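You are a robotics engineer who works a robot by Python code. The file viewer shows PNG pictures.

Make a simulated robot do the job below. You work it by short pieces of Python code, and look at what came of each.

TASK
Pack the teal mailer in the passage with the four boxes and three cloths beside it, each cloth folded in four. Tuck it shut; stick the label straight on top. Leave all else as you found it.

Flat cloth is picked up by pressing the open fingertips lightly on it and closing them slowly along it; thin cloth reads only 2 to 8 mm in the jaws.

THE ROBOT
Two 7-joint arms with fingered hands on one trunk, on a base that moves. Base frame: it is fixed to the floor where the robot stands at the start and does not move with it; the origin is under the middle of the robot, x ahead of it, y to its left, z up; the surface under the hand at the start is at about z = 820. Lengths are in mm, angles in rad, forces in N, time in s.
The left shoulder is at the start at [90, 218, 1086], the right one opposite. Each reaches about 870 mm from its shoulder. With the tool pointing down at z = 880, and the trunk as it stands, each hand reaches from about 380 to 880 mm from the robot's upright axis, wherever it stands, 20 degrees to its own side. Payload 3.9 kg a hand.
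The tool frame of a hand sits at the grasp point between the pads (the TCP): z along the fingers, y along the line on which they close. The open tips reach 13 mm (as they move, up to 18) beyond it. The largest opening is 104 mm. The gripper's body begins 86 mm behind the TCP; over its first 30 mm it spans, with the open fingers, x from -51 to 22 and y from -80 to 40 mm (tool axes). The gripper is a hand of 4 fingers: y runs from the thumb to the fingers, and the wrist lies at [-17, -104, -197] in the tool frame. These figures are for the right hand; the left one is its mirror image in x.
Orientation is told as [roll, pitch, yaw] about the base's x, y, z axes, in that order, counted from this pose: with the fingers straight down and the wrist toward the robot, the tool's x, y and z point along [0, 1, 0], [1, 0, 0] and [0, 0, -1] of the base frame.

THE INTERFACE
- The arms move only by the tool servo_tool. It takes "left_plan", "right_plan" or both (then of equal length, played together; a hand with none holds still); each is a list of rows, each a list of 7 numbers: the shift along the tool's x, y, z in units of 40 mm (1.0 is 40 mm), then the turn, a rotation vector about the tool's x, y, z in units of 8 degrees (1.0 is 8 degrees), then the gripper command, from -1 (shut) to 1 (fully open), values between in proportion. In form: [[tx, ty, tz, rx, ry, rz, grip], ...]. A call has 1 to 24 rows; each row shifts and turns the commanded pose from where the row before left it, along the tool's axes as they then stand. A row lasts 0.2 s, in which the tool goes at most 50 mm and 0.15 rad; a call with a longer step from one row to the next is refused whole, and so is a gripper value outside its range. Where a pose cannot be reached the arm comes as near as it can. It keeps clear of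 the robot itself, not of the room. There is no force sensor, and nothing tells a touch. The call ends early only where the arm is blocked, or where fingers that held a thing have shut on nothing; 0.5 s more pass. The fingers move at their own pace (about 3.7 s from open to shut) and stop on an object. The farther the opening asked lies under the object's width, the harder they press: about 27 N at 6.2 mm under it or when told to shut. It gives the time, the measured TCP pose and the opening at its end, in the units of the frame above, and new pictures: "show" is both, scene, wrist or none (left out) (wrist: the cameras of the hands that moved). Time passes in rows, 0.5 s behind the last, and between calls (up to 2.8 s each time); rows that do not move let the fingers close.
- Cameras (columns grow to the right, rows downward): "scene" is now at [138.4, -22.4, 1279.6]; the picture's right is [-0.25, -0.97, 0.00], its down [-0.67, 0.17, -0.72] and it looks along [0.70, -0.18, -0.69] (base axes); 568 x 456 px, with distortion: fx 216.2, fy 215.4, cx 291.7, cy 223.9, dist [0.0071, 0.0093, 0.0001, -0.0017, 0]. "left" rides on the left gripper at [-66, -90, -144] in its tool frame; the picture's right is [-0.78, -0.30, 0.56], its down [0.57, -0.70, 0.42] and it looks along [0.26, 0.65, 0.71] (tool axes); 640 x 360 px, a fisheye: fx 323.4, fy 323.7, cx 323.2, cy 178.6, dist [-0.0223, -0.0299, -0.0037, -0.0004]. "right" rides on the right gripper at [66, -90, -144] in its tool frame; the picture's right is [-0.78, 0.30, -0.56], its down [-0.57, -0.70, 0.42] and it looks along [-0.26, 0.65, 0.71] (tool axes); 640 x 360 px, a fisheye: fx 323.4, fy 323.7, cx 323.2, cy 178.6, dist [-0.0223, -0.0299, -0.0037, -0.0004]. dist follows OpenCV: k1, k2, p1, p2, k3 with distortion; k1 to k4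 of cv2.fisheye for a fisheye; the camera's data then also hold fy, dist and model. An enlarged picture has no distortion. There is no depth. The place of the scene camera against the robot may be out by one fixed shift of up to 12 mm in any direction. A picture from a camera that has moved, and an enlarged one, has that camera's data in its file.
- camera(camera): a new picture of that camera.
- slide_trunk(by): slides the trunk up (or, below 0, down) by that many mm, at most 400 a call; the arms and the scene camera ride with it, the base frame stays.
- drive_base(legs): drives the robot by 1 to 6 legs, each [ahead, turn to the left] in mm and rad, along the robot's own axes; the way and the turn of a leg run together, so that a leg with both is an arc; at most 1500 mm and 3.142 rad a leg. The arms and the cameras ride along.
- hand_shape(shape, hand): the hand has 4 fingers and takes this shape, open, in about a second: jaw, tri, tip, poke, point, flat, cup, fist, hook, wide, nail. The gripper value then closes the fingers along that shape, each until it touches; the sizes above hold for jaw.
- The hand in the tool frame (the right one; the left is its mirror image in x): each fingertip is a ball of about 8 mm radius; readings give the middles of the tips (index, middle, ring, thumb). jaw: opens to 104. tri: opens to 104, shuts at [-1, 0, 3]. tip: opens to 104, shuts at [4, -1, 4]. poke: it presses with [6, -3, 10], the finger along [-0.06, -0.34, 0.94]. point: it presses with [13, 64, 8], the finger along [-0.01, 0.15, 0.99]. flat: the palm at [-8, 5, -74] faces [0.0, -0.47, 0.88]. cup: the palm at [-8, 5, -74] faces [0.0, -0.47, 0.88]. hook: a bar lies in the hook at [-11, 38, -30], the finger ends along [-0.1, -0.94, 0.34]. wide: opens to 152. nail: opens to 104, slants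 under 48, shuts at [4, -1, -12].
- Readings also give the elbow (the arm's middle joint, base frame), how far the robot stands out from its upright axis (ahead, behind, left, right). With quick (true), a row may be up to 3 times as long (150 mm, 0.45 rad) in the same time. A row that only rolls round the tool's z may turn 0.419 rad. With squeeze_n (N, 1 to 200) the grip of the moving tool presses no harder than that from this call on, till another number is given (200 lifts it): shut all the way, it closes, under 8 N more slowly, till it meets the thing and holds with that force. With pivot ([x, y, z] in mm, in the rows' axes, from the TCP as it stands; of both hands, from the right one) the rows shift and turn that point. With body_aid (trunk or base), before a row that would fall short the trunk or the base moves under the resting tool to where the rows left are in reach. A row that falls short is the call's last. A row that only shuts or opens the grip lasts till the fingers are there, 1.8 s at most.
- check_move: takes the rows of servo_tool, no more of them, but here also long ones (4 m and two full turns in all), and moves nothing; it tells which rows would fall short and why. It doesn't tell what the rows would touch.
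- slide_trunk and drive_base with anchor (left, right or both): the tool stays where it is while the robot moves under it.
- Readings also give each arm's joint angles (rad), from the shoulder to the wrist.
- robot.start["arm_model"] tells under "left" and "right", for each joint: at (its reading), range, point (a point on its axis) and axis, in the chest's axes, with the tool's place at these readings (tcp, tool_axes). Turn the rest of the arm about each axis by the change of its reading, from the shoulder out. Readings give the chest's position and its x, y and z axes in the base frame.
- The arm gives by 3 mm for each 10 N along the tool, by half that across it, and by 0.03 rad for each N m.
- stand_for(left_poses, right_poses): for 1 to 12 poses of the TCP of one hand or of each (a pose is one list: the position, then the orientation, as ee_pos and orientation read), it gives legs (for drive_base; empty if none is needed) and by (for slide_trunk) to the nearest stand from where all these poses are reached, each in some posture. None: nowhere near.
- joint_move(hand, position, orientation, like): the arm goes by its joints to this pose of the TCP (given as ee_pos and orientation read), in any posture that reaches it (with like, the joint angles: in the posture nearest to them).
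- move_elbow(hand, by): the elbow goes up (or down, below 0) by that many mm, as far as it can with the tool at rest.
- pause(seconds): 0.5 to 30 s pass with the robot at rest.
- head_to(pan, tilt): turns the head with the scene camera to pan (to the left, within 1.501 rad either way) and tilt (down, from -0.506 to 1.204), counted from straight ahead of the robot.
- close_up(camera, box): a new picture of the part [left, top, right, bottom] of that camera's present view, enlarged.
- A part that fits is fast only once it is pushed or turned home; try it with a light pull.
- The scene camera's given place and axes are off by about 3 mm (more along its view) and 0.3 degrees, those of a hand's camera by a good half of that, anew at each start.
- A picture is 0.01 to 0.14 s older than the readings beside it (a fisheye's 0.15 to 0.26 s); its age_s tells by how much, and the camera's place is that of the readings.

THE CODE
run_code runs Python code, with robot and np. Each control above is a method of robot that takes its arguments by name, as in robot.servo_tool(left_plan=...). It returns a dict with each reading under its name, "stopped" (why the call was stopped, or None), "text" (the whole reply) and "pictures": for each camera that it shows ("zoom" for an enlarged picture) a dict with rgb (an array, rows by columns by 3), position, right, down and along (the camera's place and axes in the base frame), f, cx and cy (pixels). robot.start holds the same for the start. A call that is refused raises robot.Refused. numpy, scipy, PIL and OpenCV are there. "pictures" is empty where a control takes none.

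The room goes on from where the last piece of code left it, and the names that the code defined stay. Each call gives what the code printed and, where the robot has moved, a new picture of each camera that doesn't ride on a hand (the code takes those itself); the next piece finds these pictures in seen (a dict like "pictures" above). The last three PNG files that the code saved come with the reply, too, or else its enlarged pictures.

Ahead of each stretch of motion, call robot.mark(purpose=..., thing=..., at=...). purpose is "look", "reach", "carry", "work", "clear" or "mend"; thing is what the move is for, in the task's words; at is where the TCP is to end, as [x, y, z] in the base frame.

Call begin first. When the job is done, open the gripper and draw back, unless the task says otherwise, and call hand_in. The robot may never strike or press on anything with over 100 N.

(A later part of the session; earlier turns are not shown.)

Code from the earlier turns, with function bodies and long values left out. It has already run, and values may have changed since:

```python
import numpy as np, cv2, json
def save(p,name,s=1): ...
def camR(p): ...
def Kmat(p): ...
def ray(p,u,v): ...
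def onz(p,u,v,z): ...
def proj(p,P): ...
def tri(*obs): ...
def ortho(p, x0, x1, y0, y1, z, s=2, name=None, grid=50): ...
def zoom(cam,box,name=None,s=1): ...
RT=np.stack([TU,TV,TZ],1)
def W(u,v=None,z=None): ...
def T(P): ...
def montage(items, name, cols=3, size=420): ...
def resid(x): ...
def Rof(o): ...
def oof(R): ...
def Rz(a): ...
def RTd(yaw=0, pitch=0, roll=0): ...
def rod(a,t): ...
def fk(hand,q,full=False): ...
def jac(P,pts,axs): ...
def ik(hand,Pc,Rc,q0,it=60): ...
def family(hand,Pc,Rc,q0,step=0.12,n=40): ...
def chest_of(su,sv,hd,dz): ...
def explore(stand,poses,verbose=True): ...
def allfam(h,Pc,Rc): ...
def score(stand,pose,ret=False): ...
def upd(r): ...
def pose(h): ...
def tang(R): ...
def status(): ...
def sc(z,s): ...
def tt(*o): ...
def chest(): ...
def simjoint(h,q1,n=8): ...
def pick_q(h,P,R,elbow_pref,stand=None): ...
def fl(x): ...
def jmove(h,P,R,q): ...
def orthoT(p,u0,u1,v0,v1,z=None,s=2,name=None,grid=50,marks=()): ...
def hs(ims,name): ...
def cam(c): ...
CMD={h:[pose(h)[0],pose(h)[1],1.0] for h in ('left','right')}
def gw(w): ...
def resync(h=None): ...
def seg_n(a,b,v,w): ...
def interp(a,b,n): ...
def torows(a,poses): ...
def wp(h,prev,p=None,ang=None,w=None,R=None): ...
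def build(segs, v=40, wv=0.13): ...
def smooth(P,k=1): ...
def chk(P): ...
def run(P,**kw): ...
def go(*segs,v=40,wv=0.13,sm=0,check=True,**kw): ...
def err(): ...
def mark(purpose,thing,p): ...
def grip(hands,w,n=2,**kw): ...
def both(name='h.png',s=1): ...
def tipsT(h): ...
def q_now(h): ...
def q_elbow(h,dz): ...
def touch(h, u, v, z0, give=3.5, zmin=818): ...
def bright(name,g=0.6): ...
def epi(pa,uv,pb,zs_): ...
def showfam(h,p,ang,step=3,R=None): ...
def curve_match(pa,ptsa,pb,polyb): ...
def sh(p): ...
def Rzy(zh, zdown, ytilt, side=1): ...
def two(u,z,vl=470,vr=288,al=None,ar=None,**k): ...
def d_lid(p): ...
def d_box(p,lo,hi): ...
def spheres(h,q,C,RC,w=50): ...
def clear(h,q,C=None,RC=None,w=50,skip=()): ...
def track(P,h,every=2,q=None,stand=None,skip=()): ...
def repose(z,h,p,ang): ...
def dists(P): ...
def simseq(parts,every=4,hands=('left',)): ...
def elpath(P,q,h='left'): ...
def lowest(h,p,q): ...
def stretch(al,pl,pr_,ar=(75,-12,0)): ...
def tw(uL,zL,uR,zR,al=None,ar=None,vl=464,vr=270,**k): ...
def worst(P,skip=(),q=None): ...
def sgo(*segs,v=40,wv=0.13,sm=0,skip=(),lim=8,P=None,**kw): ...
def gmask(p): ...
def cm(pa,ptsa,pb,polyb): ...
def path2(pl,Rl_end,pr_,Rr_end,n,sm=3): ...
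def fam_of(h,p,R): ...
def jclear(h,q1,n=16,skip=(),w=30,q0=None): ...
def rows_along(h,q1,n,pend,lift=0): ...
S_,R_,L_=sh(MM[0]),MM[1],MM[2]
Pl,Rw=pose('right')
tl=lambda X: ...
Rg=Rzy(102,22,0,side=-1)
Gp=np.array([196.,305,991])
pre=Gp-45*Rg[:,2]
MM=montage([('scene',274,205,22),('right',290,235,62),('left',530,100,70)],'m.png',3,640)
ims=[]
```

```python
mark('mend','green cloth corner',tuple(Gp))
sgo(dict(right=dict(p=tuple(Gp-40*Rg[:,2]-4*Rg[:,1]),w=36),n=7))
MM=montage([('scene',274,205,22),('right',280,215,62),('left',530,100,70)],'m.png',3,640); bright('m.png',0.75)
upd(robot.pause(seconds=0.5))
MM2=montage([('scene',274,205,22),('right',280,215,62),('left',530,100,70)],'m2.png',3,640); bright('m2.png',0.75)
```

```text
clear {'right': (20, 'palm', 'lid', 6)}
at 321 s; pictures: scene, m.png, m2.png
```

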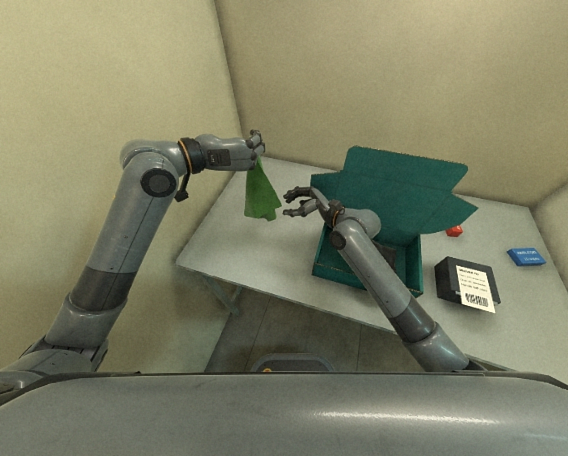

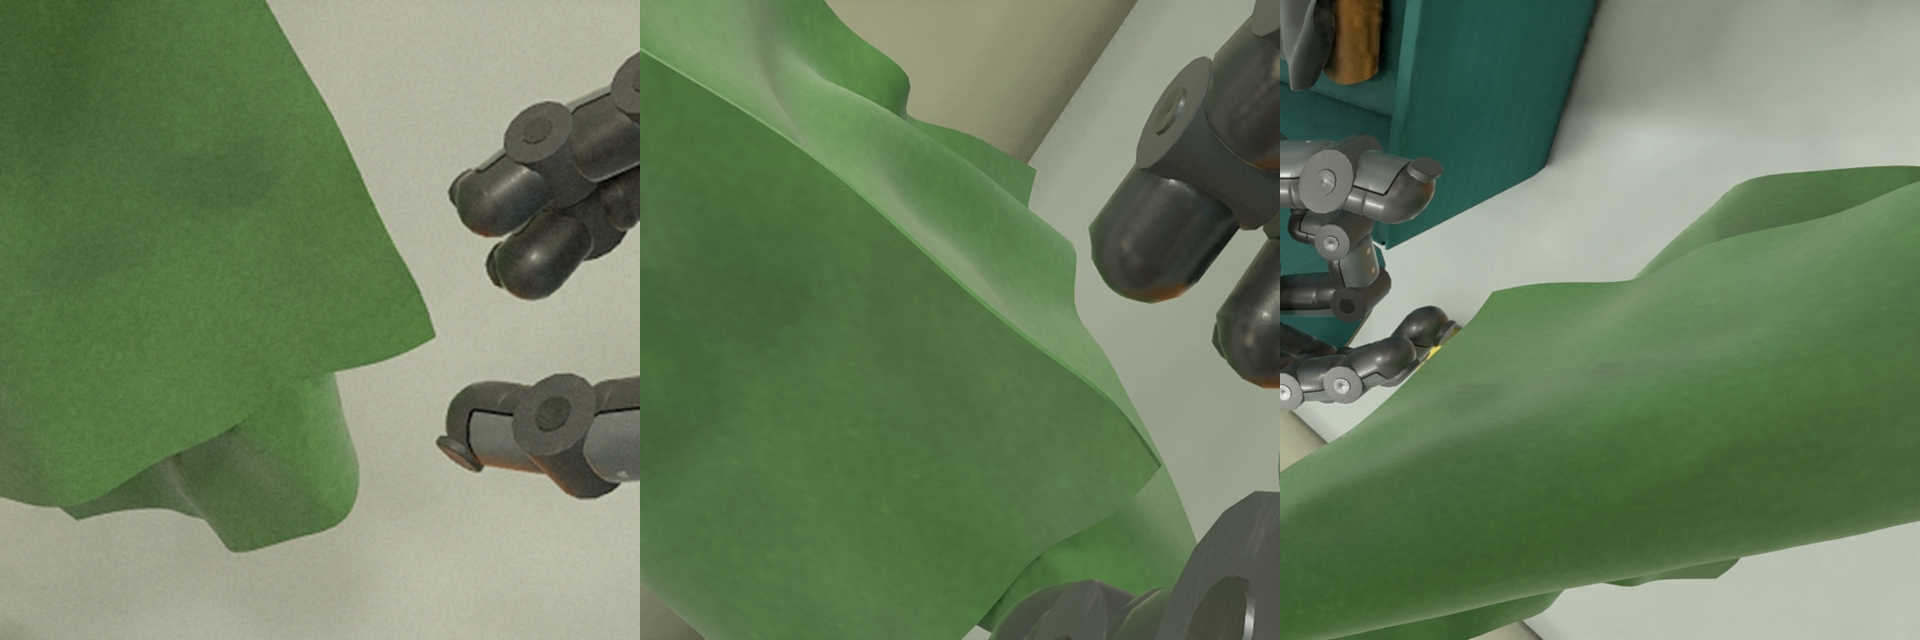

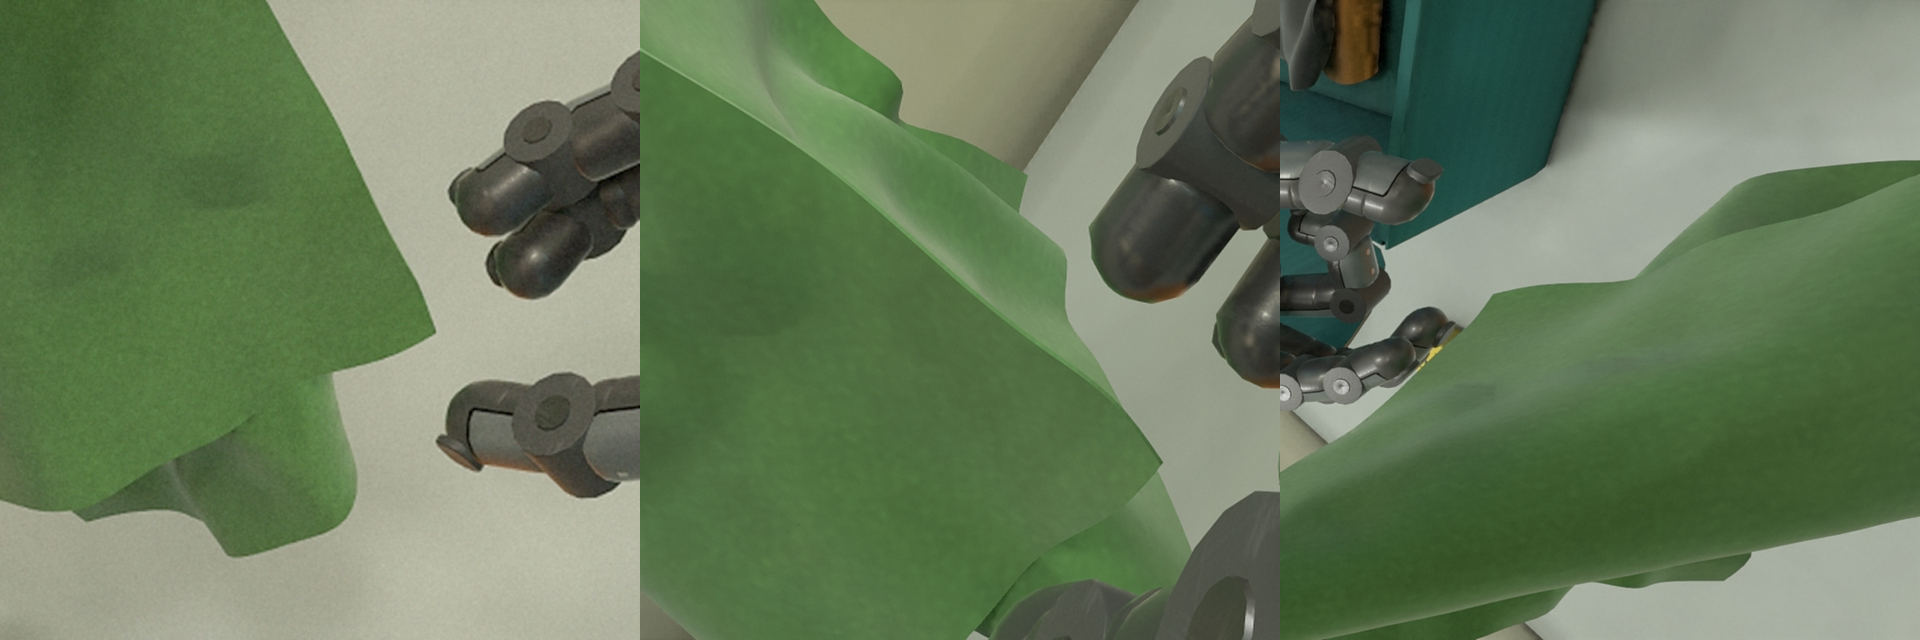

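```python
S_,R_,L_=sh(MM2[0]),MM2[1],MM2[2]; Pl,Rw=pose('right'); tl=lambda X:(Rw.T@(W(*X)-Pl)).round(0)
for o in [((S_,436,332),(R_,1163,463),(L_,1494,294)),((S_,436,332),(R_,1163,463)),((R_,1163,463),(L_,1494,294))]:
    c_=tt(*o); print(c_,tl(c_[0]))
print('side'); cm(R_,[(1125,412),(1085,372),(1020,325),(940,258),(850,185)],S_,[(436,332),(420,290),(380,215),(335,118),(300,55),(267,0)])
print('lower'); cm(R_,[(1130,497),(1090,527),(1040,557),(1005,590)],S_,[(436,332),(390,357),(330,374),(300,385),(250,420),(190,452),(130,485),(80,510)])
print('check tips: index',tt((S_,490,203),(R_,1148,243)),tipsT('right').round(0))
```

```text
(array([209.5, 292.2, 978.8]), [2.3, 1.6, 1.2]) [-17.  15.  29.]
(array([206.2, 288.9, 983.3]), [0.9, 0.9]) [-14.  11.  25.]
(array([209.3, 293.9, 979.4]), [0.1, 0.1]) [-16.  15.  30.]
side
(1125, 412) [210. 294. 990.] tool [-6. 16. 25.] 0.1
(1085, 372) [211. 297. 997.] tool [ 1. 18. 26.] 0.0
(1020, 325) [ 210.  300. 1008.] tool [13. 18. 25.] 0.0
(940, 258) [ 211.  305. 1021.] tool [26. 19. 24.] 0.1
(850, 185) [ 210.  309. 1035.] tool [41. 19. 22.] 0.1
lower
(1130, 497) [201. 290. 985.] tool [-12.   6.  26.] 0.0
(1090, 527) [195. 295. 984.] tool [-10.   2.  31.] 0.0
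(1040, 557) [191. 305. 981.] tool [-9.  0. 43.] 0.0
(1005, 590) [188. 315. 974.] tool [-11.  -1.  55.] 0.0
check tips: index (array([ 220.2,  280.5, 1011.5]), [1.3, 1.3]) [[ 223.  282. 1013.]
 [ 224.  274.  993.]
 [ 205.  208.  998.]
 [ 172.  267. 1005.]]
at 321 s; pictures: none, as the robot has not moved
```

```python
Rr=RT.T@Rw; p0=T(CMD['right'][0])
a_=p0+Rr@np.array([5,12,8.]); b_=p0+Rr@np.array([5,11,37.]); print(b_.round(0))
mark('mend','green cloth corner',tuple(b_))
sgo(dict(right=dict(p=tuple(a_),w=33),n=2),dict(right=dict(p=tuple(b_),w=30),n=3),lim=5)
MM=montage([('scene',274,205,22),('right',290,235,62),('left',530,100,70)],'m.png',3,640); bright('m.png',0.75)
```

```text
[203. 305. 996.]
clear {'right': (10, 'palm', 'lid', 1)}
at 323 s; pictures: scene, m.png
```

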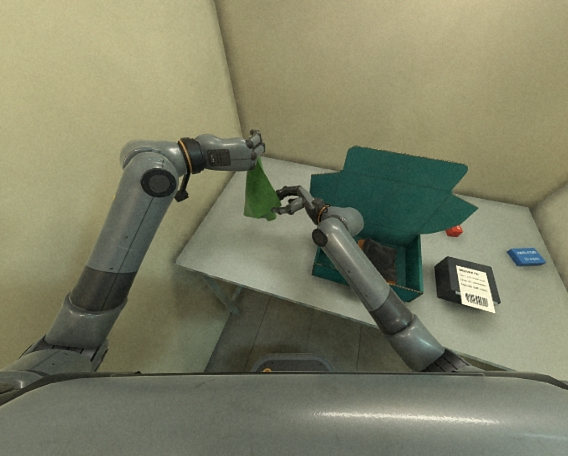

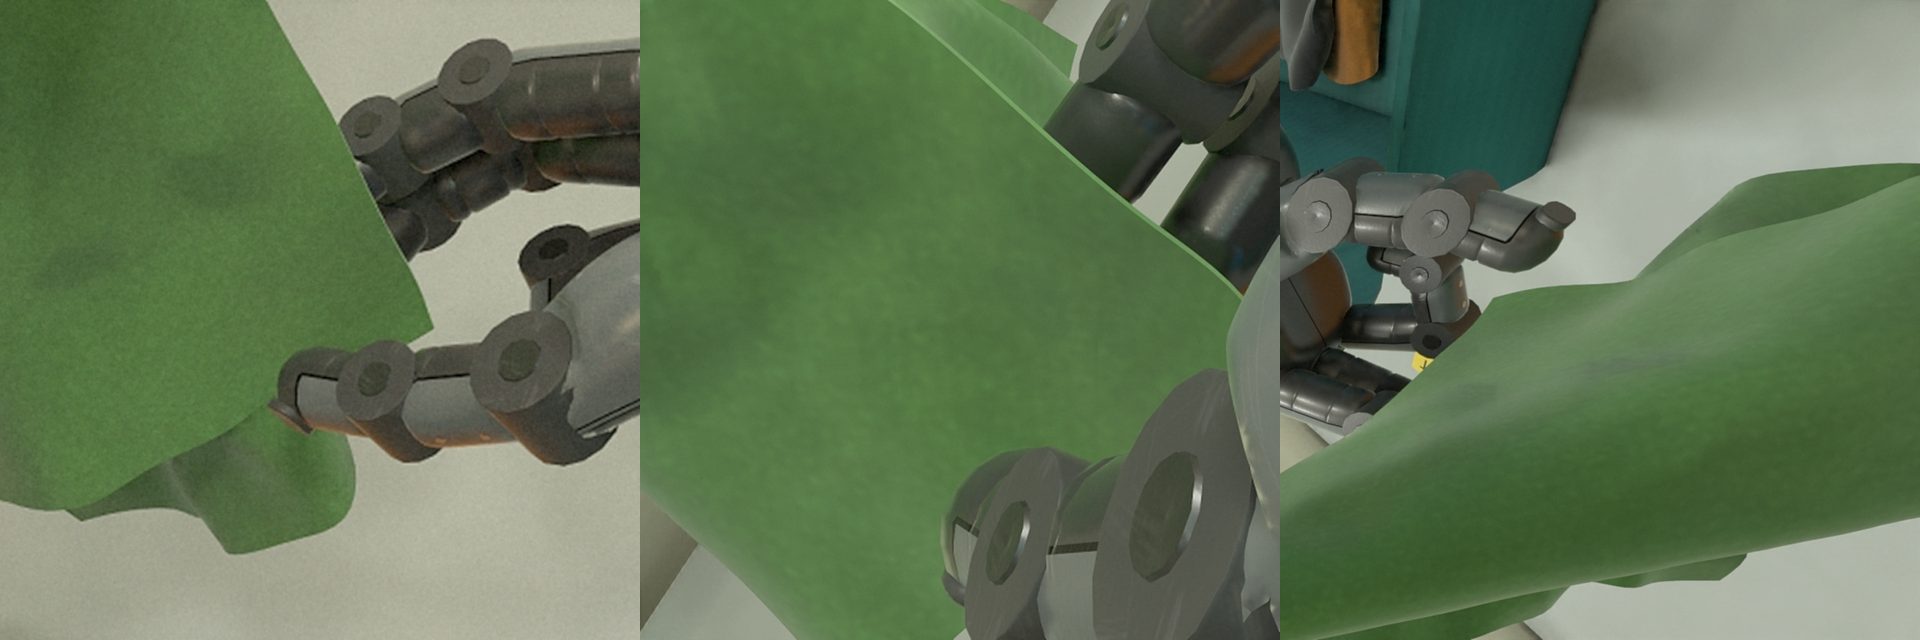

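```python
grip('right',0,n=3,squeeze_n=12); err()
MM=montage([('scene',274,205,22),('right',290,235,62),('left',530,100,70)],'m.png',3,500); bright('m.png',0.75)
def plan_stretch(al,pl_,ar,pr_,n=22,mid=None):
    fam,E=fam_of('left',pl_,RTd(*al)); q0=q_now('left')
    c=[i for i in range(len(fam)) if 380<E[i,1]<440 and E[i,2]<1100]; c.sort(key=lambda i:np.abs(fam[i]-q0).max())
    P=rows_along('left',fam[c[0]],n,pl_,0)
    P['right']=path2(None,None,[(175,272,1010),pr_] if mid is None else [mid,pr_],RTd(*ar),n)['right']
    return P
P=plan_stretch((15,-20,12),(110,468,1092),(32,-12,12),(110,270,1096))
print(dists(P)); track(P,'left',4); track(P,'right',4); print(chk(P))
```

```text
left meas-cmd [-0.7  1.3 -0.4] rot [ 0.06 -0.02  0.26] w 0.0 tips [[-7.0, 3.5, 5.3], [10.7, 2.5, 4.6], [29.0, 0.5, 0.2], [3.0, -6.6, 3.3]]
right meas-cmd [-1.   1.6  0. ] rot [-0.33  0.22  0.1 ] w 0.0 tips [[7.4, 4.7, 5.4], [-10.8, 4.2, 3.9], [-29.5, -7.0, -61.6], [-1.5, -9.1, 3.9]]
[181. 179. 178. 178. 178. 178. 177. 175. 173. 171. 169. 169. 169. 170.
 171. 173. 176. 179. 183. 188. 193. 198.]
l 0  tcp [ 205  355 1171] wr [  20  455 1245] el [-277  493 1058] m 0.18 j 4 q4 2.3 (47, 'upper', 'wallL')
l 4  tcp [ 187  377 1156] wr [   0  447 1256] el [-282  479 1049] m 0.13 j 4 q4 2.4 (61, 'upper', 'wallL')
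l 8  tcp [ 169  398 1141] wr [ -15  437 1261] el [-283  457 1036] m 0.09 j 4 q4 2.4 (83, 'upper', 'wallL')
l 12  tcp [ 151  420 1126] wr [ -27  426 1261] el [-282  427 1024] m 0.08 j 4 q4 2.4 (113, 'upper', 'wallL')
l 16  tcp [ 133  441 1111] wr [ -35  416 1255] el [-284  390 1013] m 0.1 j 4 q4 2.4 (128, 'barrel', 'wallL')
l 20  tcp [ 115  463 1096] wr [ -42  405 1244] el [-288  348 1007] m 0.13 j 4 q4 2.4 (103, 'finger', 'wallL')
l 21  tcp [ 110  468 1092] wr [ -43  403 1241] el [-289  337 1007] m 0.14 j 4 q4 2.4 (98, 'finger', 'wallL')
worst (47, 'upper', 'wallL', 0)
r 0  tcp [199 300 999] wr [ 136   96 1063] el [-123 -134 1014] m 0.59 j 4 q4 1.9 (21, 'palm', 'lid')
r 4  tcp [ 182  280 1007] wr [ 119   85 1095] el [-125 -153 1017] m 0.47 j 4 q4 2.0 (36, 'palm', 'lid')
r 8  tcp [ 165  272 1024] wr [ 100   89 1134] el [-116 -160 1020] m 0.36 j 4 q4 2.1 (53, 'palm', 'lid')
r 12  tcp [ 148  271 1046] wr [  78  104 1177] el [ -96 -157 1025] m 0.28 j 4 q4 2.2 (74, 'finger', 'lid')
r 16  tcp [ 131  271 1068] wr [  54  122 1216] el [ -69 -148 1032] m 0.22 j 4 q4 2.3 (105, 'finger', 'lid')
r 20  tcp [ 114  270 1090] wr [  27  141 1251] el [ -39 -131 1044] m 0.18 j 4 q4 2.3 (116, 'upper', 'mailerR')
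r 21  tcp [ 110  270 1096] wr [  20  146 1259] el [ -31 -125 1047] m 0.18 j 4 q4 2.3 (113, 'upper', 'mailerF')
worst (21, 'palm', 'lid', 0)
every row is in reach
at 328 s; pictures: scene, m.png
```

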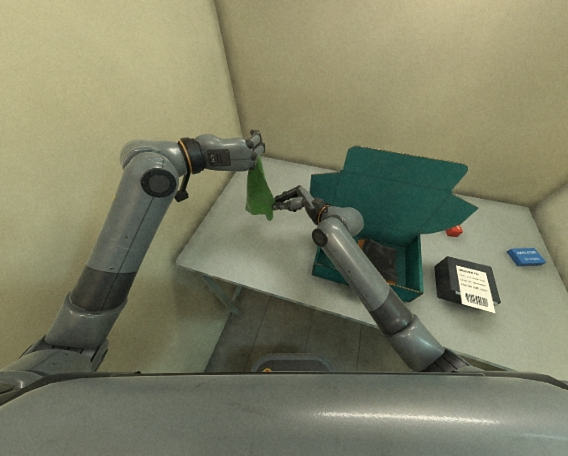

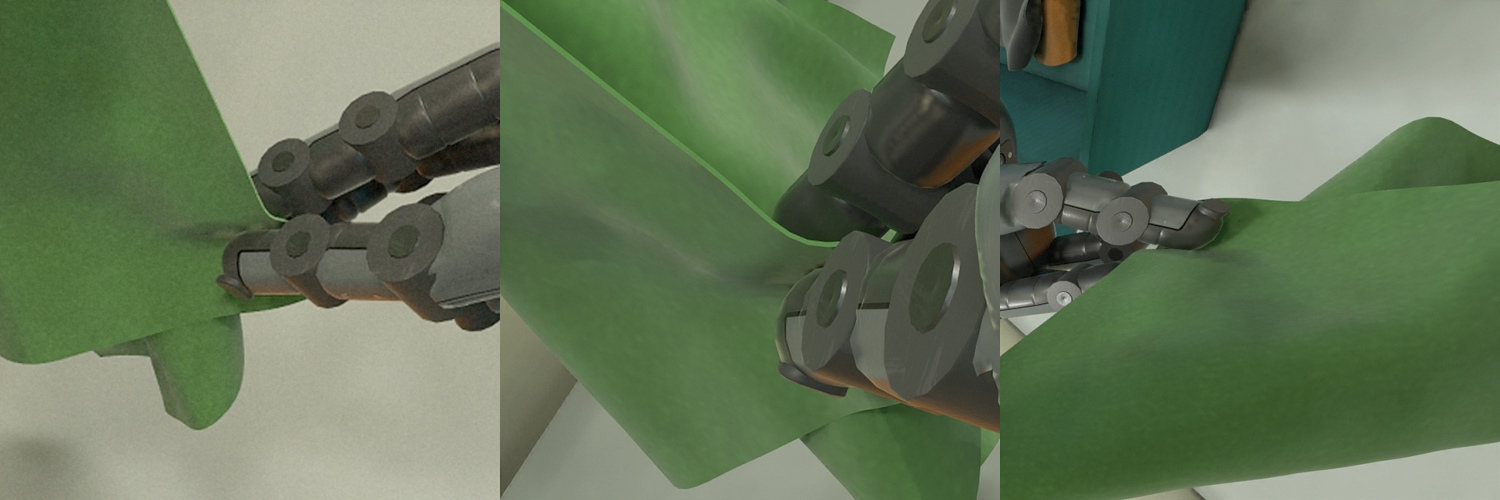

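```python
P=plan_stretch((15,-20,12),(110,466,1092),(32,-12,12),(110,281,1096),mid=(175,280,1012)); print(dists(P))
mark('work','green cloth',(110,466,1092))
sgo(P=P,lim=15); status(); err()
both('h.png'); z=zoom('scene',[170,140,330,300],'z.png',1.6)
```

```text
[181. 178. 176. 174. 173. 171. 169. 166. 164. 161. 160. 159. 158. 159.
 160. 162. 164. 167. 171. 175. 180. 185.]
clear {'left': (46, 'upper', 'wallL', 0), 'right': (22, 'palm', 'lid', 0)}
t 333.4 stopped None
left T [ 109.   467.6 1092.7] ypr [ 14.8 -20.3  12.2] grip 0.0 jaw elbow [-305.  390. 1013.] q [-0.02  0.23 -0.29  2.39 -0.27 -1.4   0.24]
right T [ 109.6  282.3 1095.8] ypr [ 31.8 -12.1  12. ] grip 0.0 tri elbow [ -29. -114. 1048.] q [ 0.42  0.32 -0.87  2.3   0.03 -1.54  0.94]
base [-316.   91.] 16.9 chest z 1296.6 out [550.0, 240.0, 340.0, 360.0]
left meas-cmd [-1.   1.6  0.7] rot [ 0.44 -0.32  0.14] w 0.0 tips [[-7.1, 5.0, 4.5], [11.9, 3.1, 5.3], [29.0, 0.5, 0.2], [2.4, -8.1, 3.9]]
right meas-cmd [-0.4  1.3 -0.2] rot [ 0.07 -0.06 -0.19] w 0.0 tips [[7.4, 4.7, 5.4], [-11.3, 3.4, 4.6], [-30.1, -4.9, -64.4], [-1.5, -9.1, 3.9]]
at 335 s; pictures: scene, h.png, z.png
```

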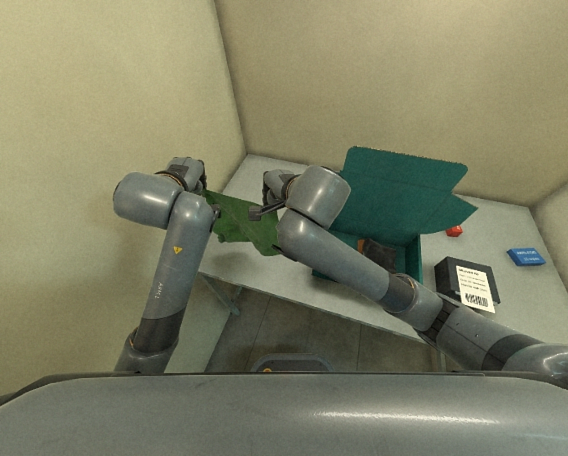

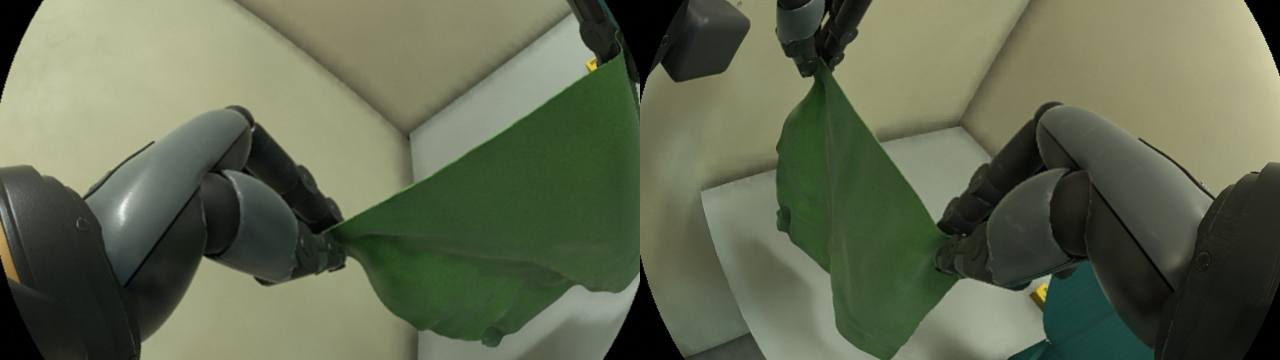

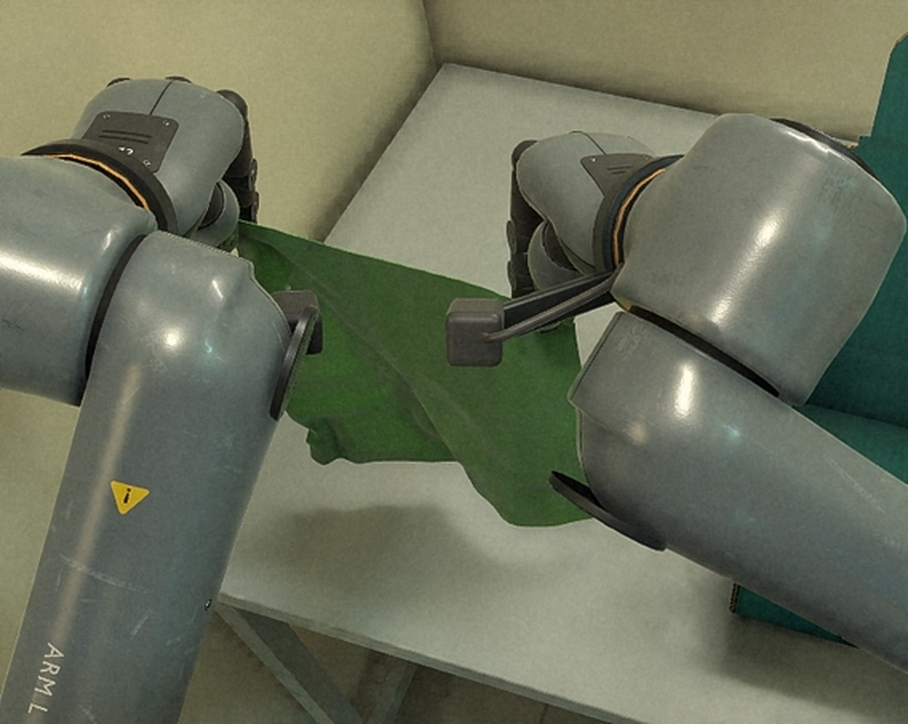

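```python
MM=montage([('scene',250,228,42),('right',215,250,108),('left',520,260,100)],'m.png',3,640); bright('m.png',0.75)
```

```text
at 337 s; pictures: m.png
```

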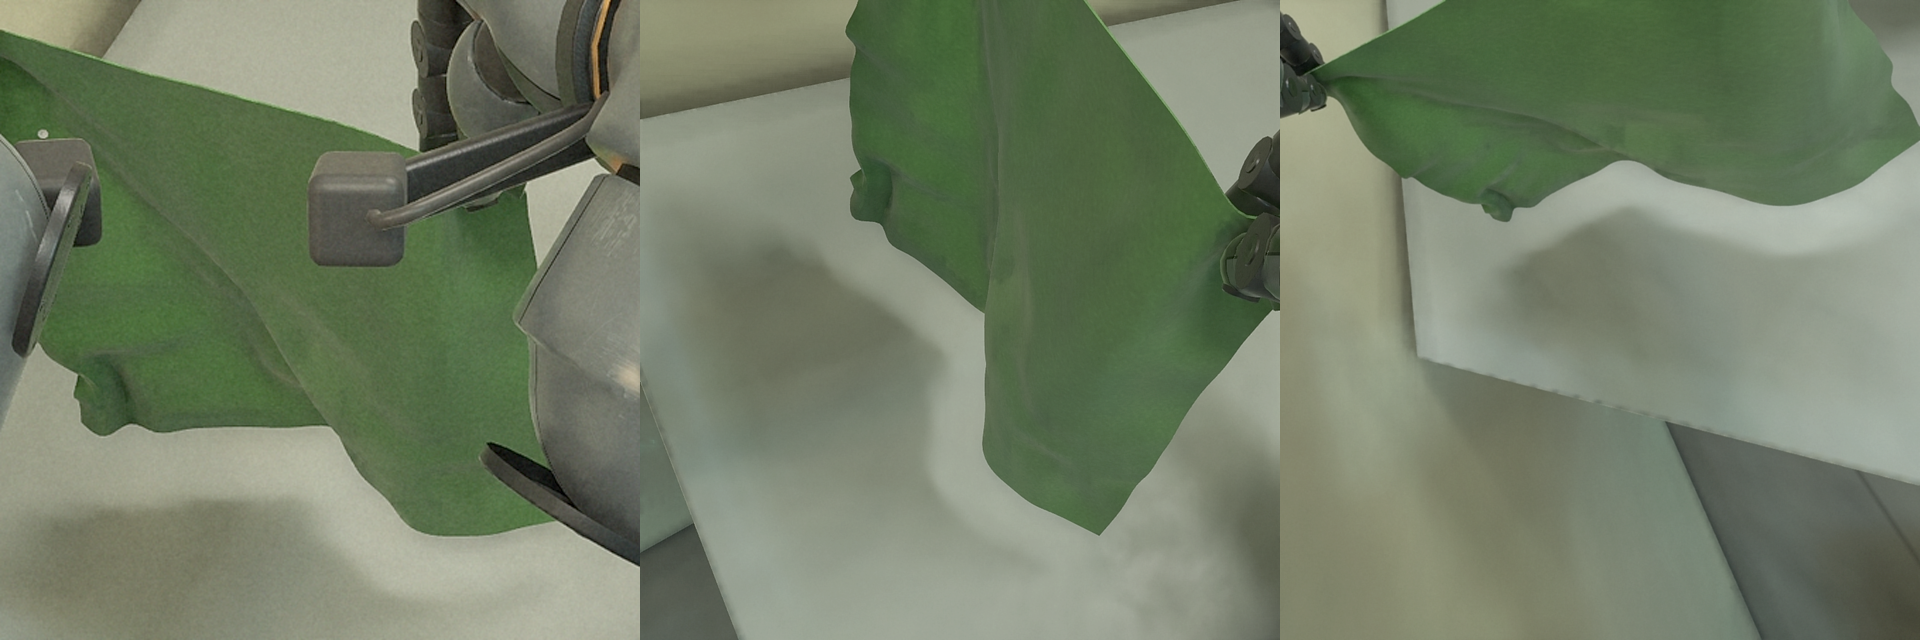

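```python
S_,R_,L_=sh(MM[0]),MM[1],MM[2]
print('A',tt((R_,1100,535),(L_,1920,139)))
cm(R_,[(852,212),(882,228),(895,247),(940,272),(980,307)],S_,[(80,420),(100,436),(130,424),(160,432),(240,428),(328,426)])
cm(R_,[(985,370),(983,445),(1000,477),(1050,510)],S_,[(328,426),(355,468),(385,497),(410,527),(450,536),(510,530),(555,520)])
cm(R_,[(848,33),(851,95),(853,150),(851,180)],L_,[(1345,110),(1370,148),(1405,178),(1440,192),(1480,205),(1490,216)])
MM=montage([('scene',221,240,10),('right',183,205,22),('left',487,222,22)],'m.png',3,500); bright('m.png',0.7)
```

```text
A (array([120.9, 258. , 831.4]), [1.3, 1.3])
(852, 212) [ 83. 463. 877.] tool [-38. -72. 247.] 0.0
(882, 228) [ 93. 451. 872.] tool [-48. -65. 236.] 0.1
(895, 247) [ 94. 436. 873.] tool [-52. -68. 222.] 0.2
(940, 272) [115. 425. 846.] tool [-84. -48. 218.] 0.0
(980, 307) [121. 391. 856.] tool [-87. -51. 182.] 0.1
(985, 370) [100. 351. 878.] tool [-80. -79. 142.] 0.0
(983, 445) [ 88. 324. 862.] tool [-104.  -97.  125.] 0.0
(1000, 477) [ 88. 307. 860.] tool [-112. -100.  111.] 0.0
(1050, 510) [101. 281. 856.] tool [-127.  -93.   87.] 0.0
(848, 33) [  72.  451. 1021.] tool [ 92. -86. 183.] 0.0
(851, 95) [ 75. 452. 985.] tool [ 58. -83. 197.] 0.1
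(853, 150) [ 73. 443. 959.] tool [ 31. -87. 199.] 0.0
(851, 180) [ 80. 461. 910.] tool [ -8. -75. 232.] 0.0
at 337 s; pictures: m.png
```

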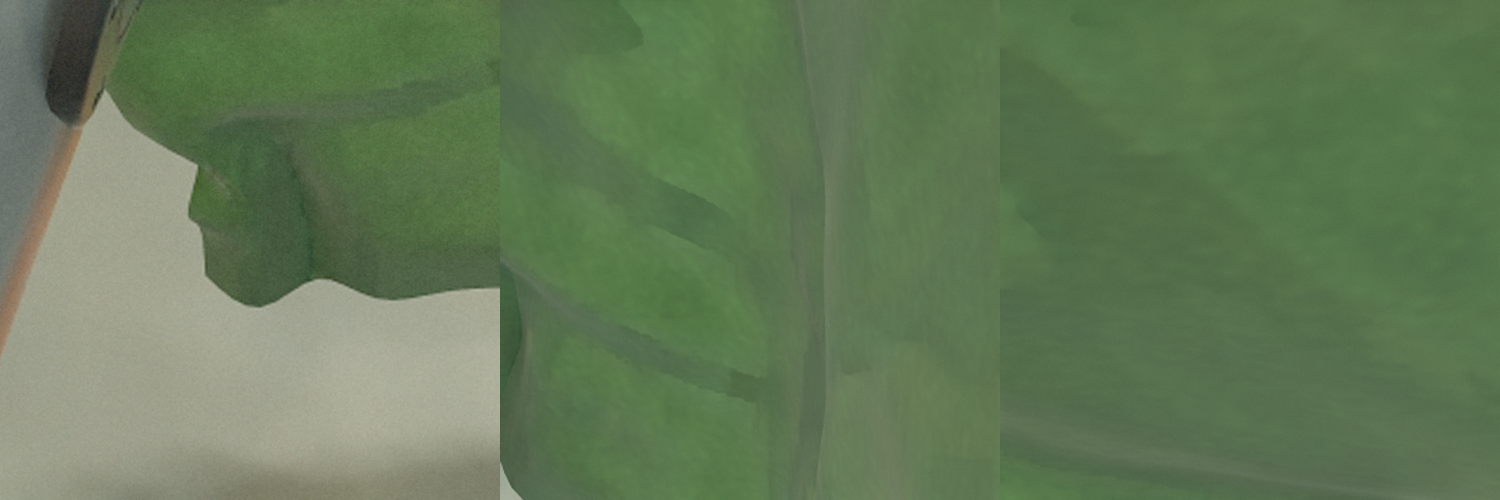

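```python
pt=T(pose('right')[0])
for z_ in (830,845,860,870,880): X=T(onz(R_,1100,535,z_)); print(X.round(0),np.linalg.norm(X-pt).round(0))
def tw(uL,zL,uR,zR,al=None,ar=None,vl=466,vr=282,**k):
    d=dict(left=dict(p=(uL,vl,zL)),right=dict(p=(uR,vr,zR)),**k)
    if al is not None: d['left']['ang']=al
    if ar is not None: d['right']['ang']=ar
    return d
segs=[tw(62,1060,62,1064,v=15),tw(150,1020,150,1024,al=(10,-18,10),ar=(28,-12,10),v=18),tw(240,926,240,930,al=(6,-12,8),ar=(25,-12,8),v=20)]
P=build(segs); smooth(P,1); track(P,'left',3); track(P,'right',3); print(chk(P))
```

```text
[123. 258. 830.] 267.0
[118. 258. 845.] 252.0
[113. 257. 860.] 237.0
[109. 257. 870.] 227.0
[106. 257. 880.] 217.0
l 0  tcp [  98  466 1084] wr [ -55  401 1233] el [-322  386 1012] m 0.1 j 4 q4 2.4 (100, 'finger', 'wallL')
l 3  tcp [  69  466 1060] wr [ -85  401 1209] el [-370  374 1015] m 0.04 j 4 q4 2.5 (100, 'finger', 'wallL')
l 6  tcp [ 106  466 1040] wr [ -48  411 1192] el [-344  383 1013] m 0.17 j 4 q4 2.3 (99, 'finger', 'wallL')
l 9  tcp [ 150  466 1018] wr [  -5  421 1173] el [-311  392 1013] m 0.33 j 4 q4 2.2 (99, 'finger', 'wallL')
l 12  tcp [189 466 980] wr [  39  429 1142] el [-282  397 1016] m 0.53 j 4 q4 2.0 (99, 'finger', 'wallL')
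l 15  tcp [227 466 939] wr [  84  438 1108] el [-251  402 1021] m 0.62 j 2 q4 1.8 (99, 'finger', 'wallL')
l 16  tcp [240 466 926] wr [  99  440 1097] el [-239  403 1024] m 0.62 j 2 q4 1.7 (99, 'finger', 'wallL')
worst (99, 'finger', 'wallL', 4)
r 0  tcp [  98  281 1088] wr [   8  158 1251] el [ -36 -118 1045] m 0.2 j 4 q4 2.3 (114, 'upper', 'mailerF')
r 3  tcp [  69  282 1064] wr [ -21  158 1227] el [ -54 -130 1037] m 0.18 j 4 q4 2.3 (122, 'upper', 'mailerF')
r 6  tcp [ 106  282 1044] wr [  10  164 1208] el [ -49 -133 1040] m 0.27 j 4 q4 2.2 (120, 'upper', 'mailerR')
r 9  tcp [ 150  282 1022] wr [  48  171 1187] el [ -40 -133 1044] m 0.4 j 4 q4 2.1 (91, 'finger', 'lid')
r 12  tcp [189 282 984] wr [  83  176 1149] el [ -36 -134 1046] m 0.55 j 4 q4 2.0 (54, 'palm', 'lid')
r 15  tcp [227 282 943] wr [ 118  180 1110] el [ -31 -127 1049] m 0.73 j 4 q4 1.8 (23, 'palm', 'lid')
r 16  tcp [240 282 930] wr [ 130  182 1096] el [ -28 -124 1050] m 0.76 j 2 q4 1.7 (15, 'palm', 'lid')
worst (15, 'palm', 'lid', 16)
every row is in reach
at 337 s; pictures: scene
```

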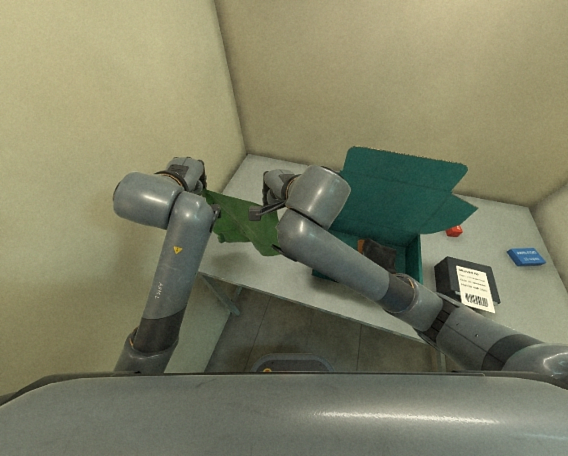

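```python
k=dict(vl=476,vr=292)
segs=[tw(60,1056,60,1060,v=15,**k),tw(148,1016,148,1020,al=(10,-18,10),ar=(28,-12,10),v=18,**k),tw(238,926,238,930,al=(6,-12,8),ar=(25,-12,8),v=20,**k)]
mark('work','green cloth',(238,476,926))
sgo(*segs,sm=1,lim=15); status(); err()
both('h.png'); z=zoom('scene',[190,150,330,290],'z.png',1.6)
```

```text
clear {'left': (89, 'finger', 'wallL', 5), 'right': (25, 'palm', 'lid', 17)}
t 341.4 stopped None
left T [236.3 478.2 926.8] ypr [  5.9 -12.1   8.4] grip 0.0 jaw elbow [-242.  406. 1024.] q [ 0.2   0.23 -0.27  1.7  -0.01 -1.    0.19]
right T [236.7 293.3 930.4] ypr [ 25.  -12.    8.2] grip 0.0 tri elbow [ -25. -115. 1050.] q [ 0.43  0.33 -0.89  1.7  -0.07 -1.05  1.04]
base [-316.   91.] 16.9 chest z 1295.6 out [680.0, 240.0, 340.0, 360.0]
left meas-cmd [-1.7  2.2  0.8] rot [ 0.36 -0.05 -0.01] w 0.0 tips [[-7.1, 5.0, 4.5], [11.9, 3.1, 5.3], [29.0, 0.5, 0.2], [2.2, -7.0, 3.4]]
right meas-cmd [-1.3  1.3  0.4] rot [0.16 0.1  0.03] w 0.0 tips [[7.4, 4.7, 5.4], [-11.3, 3.4, 4.6], [-30.1, -4.9, -64.4], [-1.5, -9.1, 3.9]]
at 343 s; pictures: scene, h.png, z.png
```

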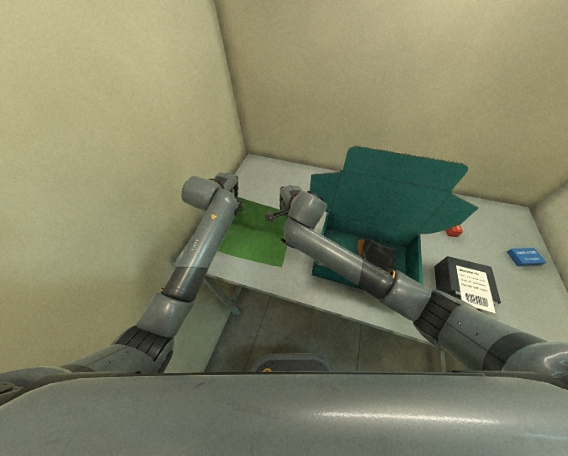

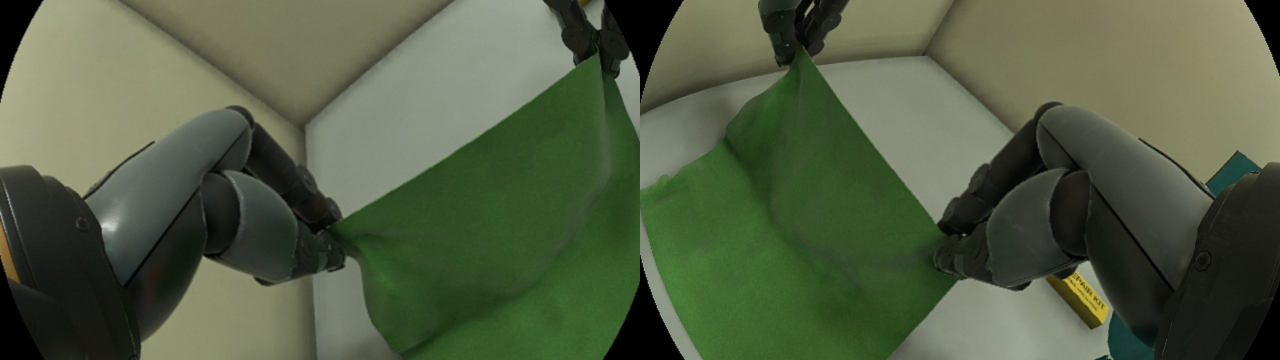

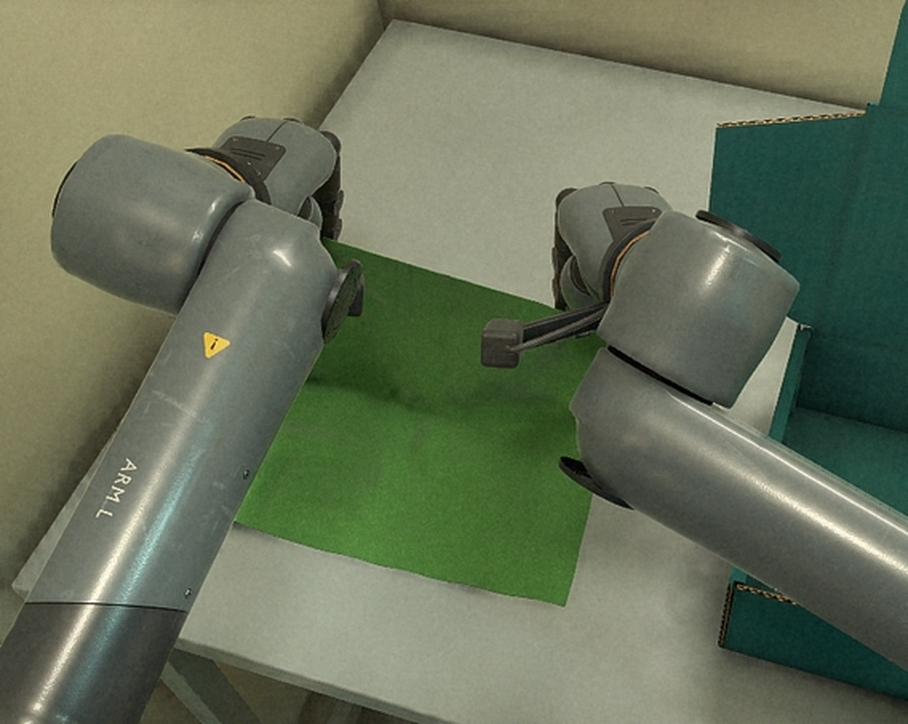

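```python
zS=sh(sc(z,1.6)); pr=cam('right'); pl=cam('left')
print('A',T(onz(zS,565,606,822)).round(0),'near edge',[T(onz(zS,*q,822)).round(0) for q in [(400,568),(233,522)]],'right side',T(onz(zS,592,495,822)).round(0))
print('right cam left side',[T(onz(pr,*q,823)).round(0) for q in [(0,189),(20,178),(55,160),(84,141)]],'near',[T(onz(pr,*q,822)).round(0) for q in [(5,230),(22,275),(58,360)]])
zr=zoom('right',[0,110,140,250]); save(zr,'z.png',1.5)
MM=montage([('right',305,245,50),('right',150,45,45),('left',335,245,45),('left',595,45,45)],'m.png',4,450); bright('m.png',0.7)
```

```text
A [ 82. 255. 822.] near edge [array([ 76., 366., 822.]), array([ 75., 487., 822.])] right side [165. 263. 822.]
right cam left side [array([ 74., 498., 823.]), array([103., 499., 823.]), array([148., 502., 823.]), array([187., 513., 823.])] near [array([ 69., 456., 822.]), array([ 73., 411., 822.]), array([ 68., 341., 822.])]
at 347 s; pictures: z.png, m.png
```

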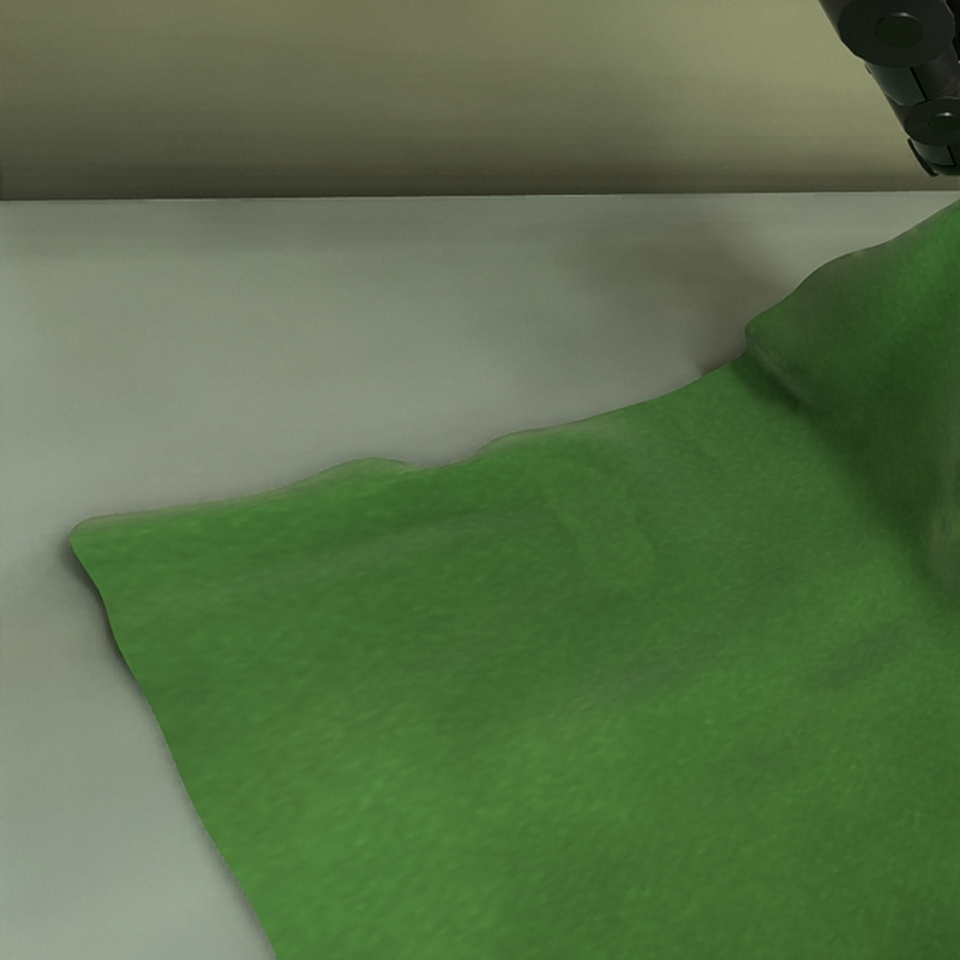

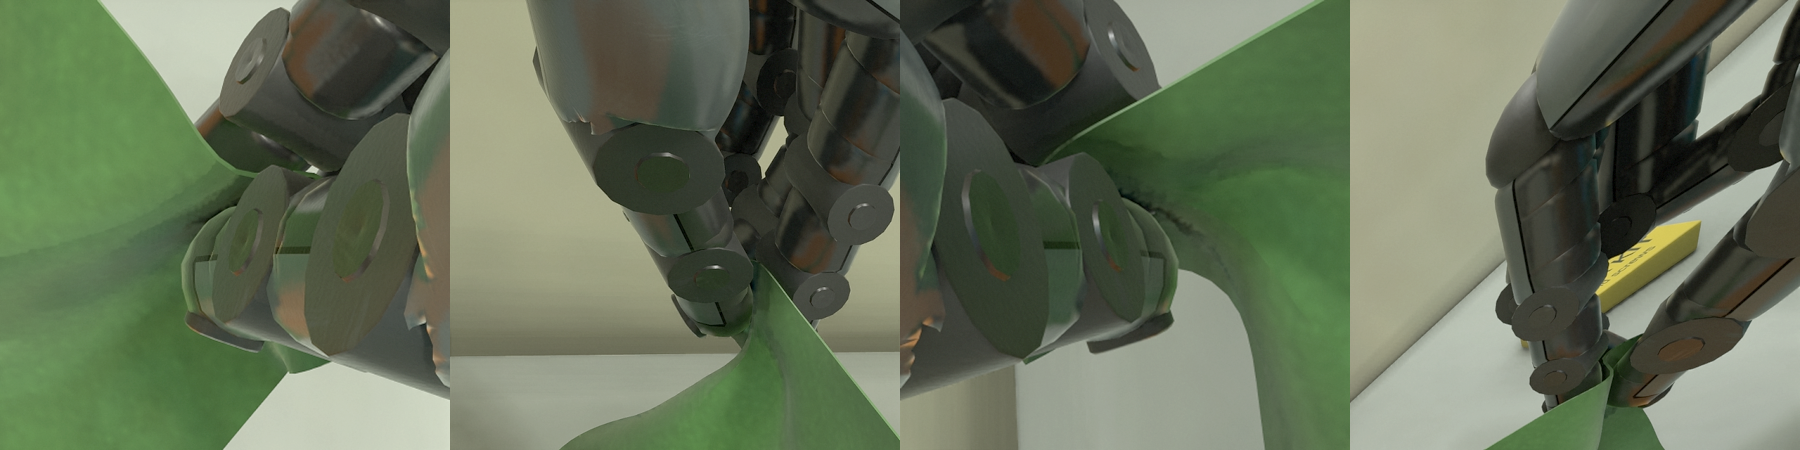

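```python
segs=[tw(198,921,199,925,al=(3,-16,8),ar=(22,-16,8),vl=472,vr=288,v=16),
      tw(140,876,144,880,al=(0,-22,6),ar=(18,-22,8),vl=470,vr=286,v=16),
      tw(95,841,100,845,al=(0,-26,5),ar=(16,-26,8),vl=468,vr=284,v=13)]
mark('work','green cloth',(95,468,841))
sgo(*segs,sm=1,lim=15); status(); err()
both('h.png'); z=zoom('scene',[190,170,320,300],'z.png',1.6)
```

```text
clear {'left': (65, 'flange', 'table', 12), 'right': (32, 'palm', 'lid', 0)}
t 351.1 stopped None
left T [ 93.7 471.  840.8] ypr [ -0.1 -25.9   5.6] grip 0.0 jaw elbow [-420.  387. 1031.] q [-0.38  0.34 -0.27  1.92  0.12 -0.36  0.02]
right T [ 98.1 286.  844.4] ypr [ 16. -26.   8.] grip 0.0 tri elbow [-135. -139. 1012.] q [ 0.07  0.28 -1.15  1.6  -0.97 -1.01  1.66]
base [-316.   91.] 16.9 chest z 1295.9 out [530.0, 240.0, 380.0, 350.0]
left meas-cmd [-1.3  3.  -0.2] rot [0.55 0.1  0.16] w 0.0 tips [[-7.1, 5.0, 4.5], [11.9, 3.1, 5.3], [29.0, 0.5, 0.2], [2.2, -7.0, 3.4]]
right meas-cmd [-1.9  2.  -0.6] rot [ 0.02 -0.01  0.  ] w 0.0 tips [[6.4, 4.0, 5.6], [-11.3, 3.4, 4.6], [-30.1, -4.9, -64.4], [-1.5, -9.1, 3.9]]
at 351 s; pictures: scene, h.png, z.png
```

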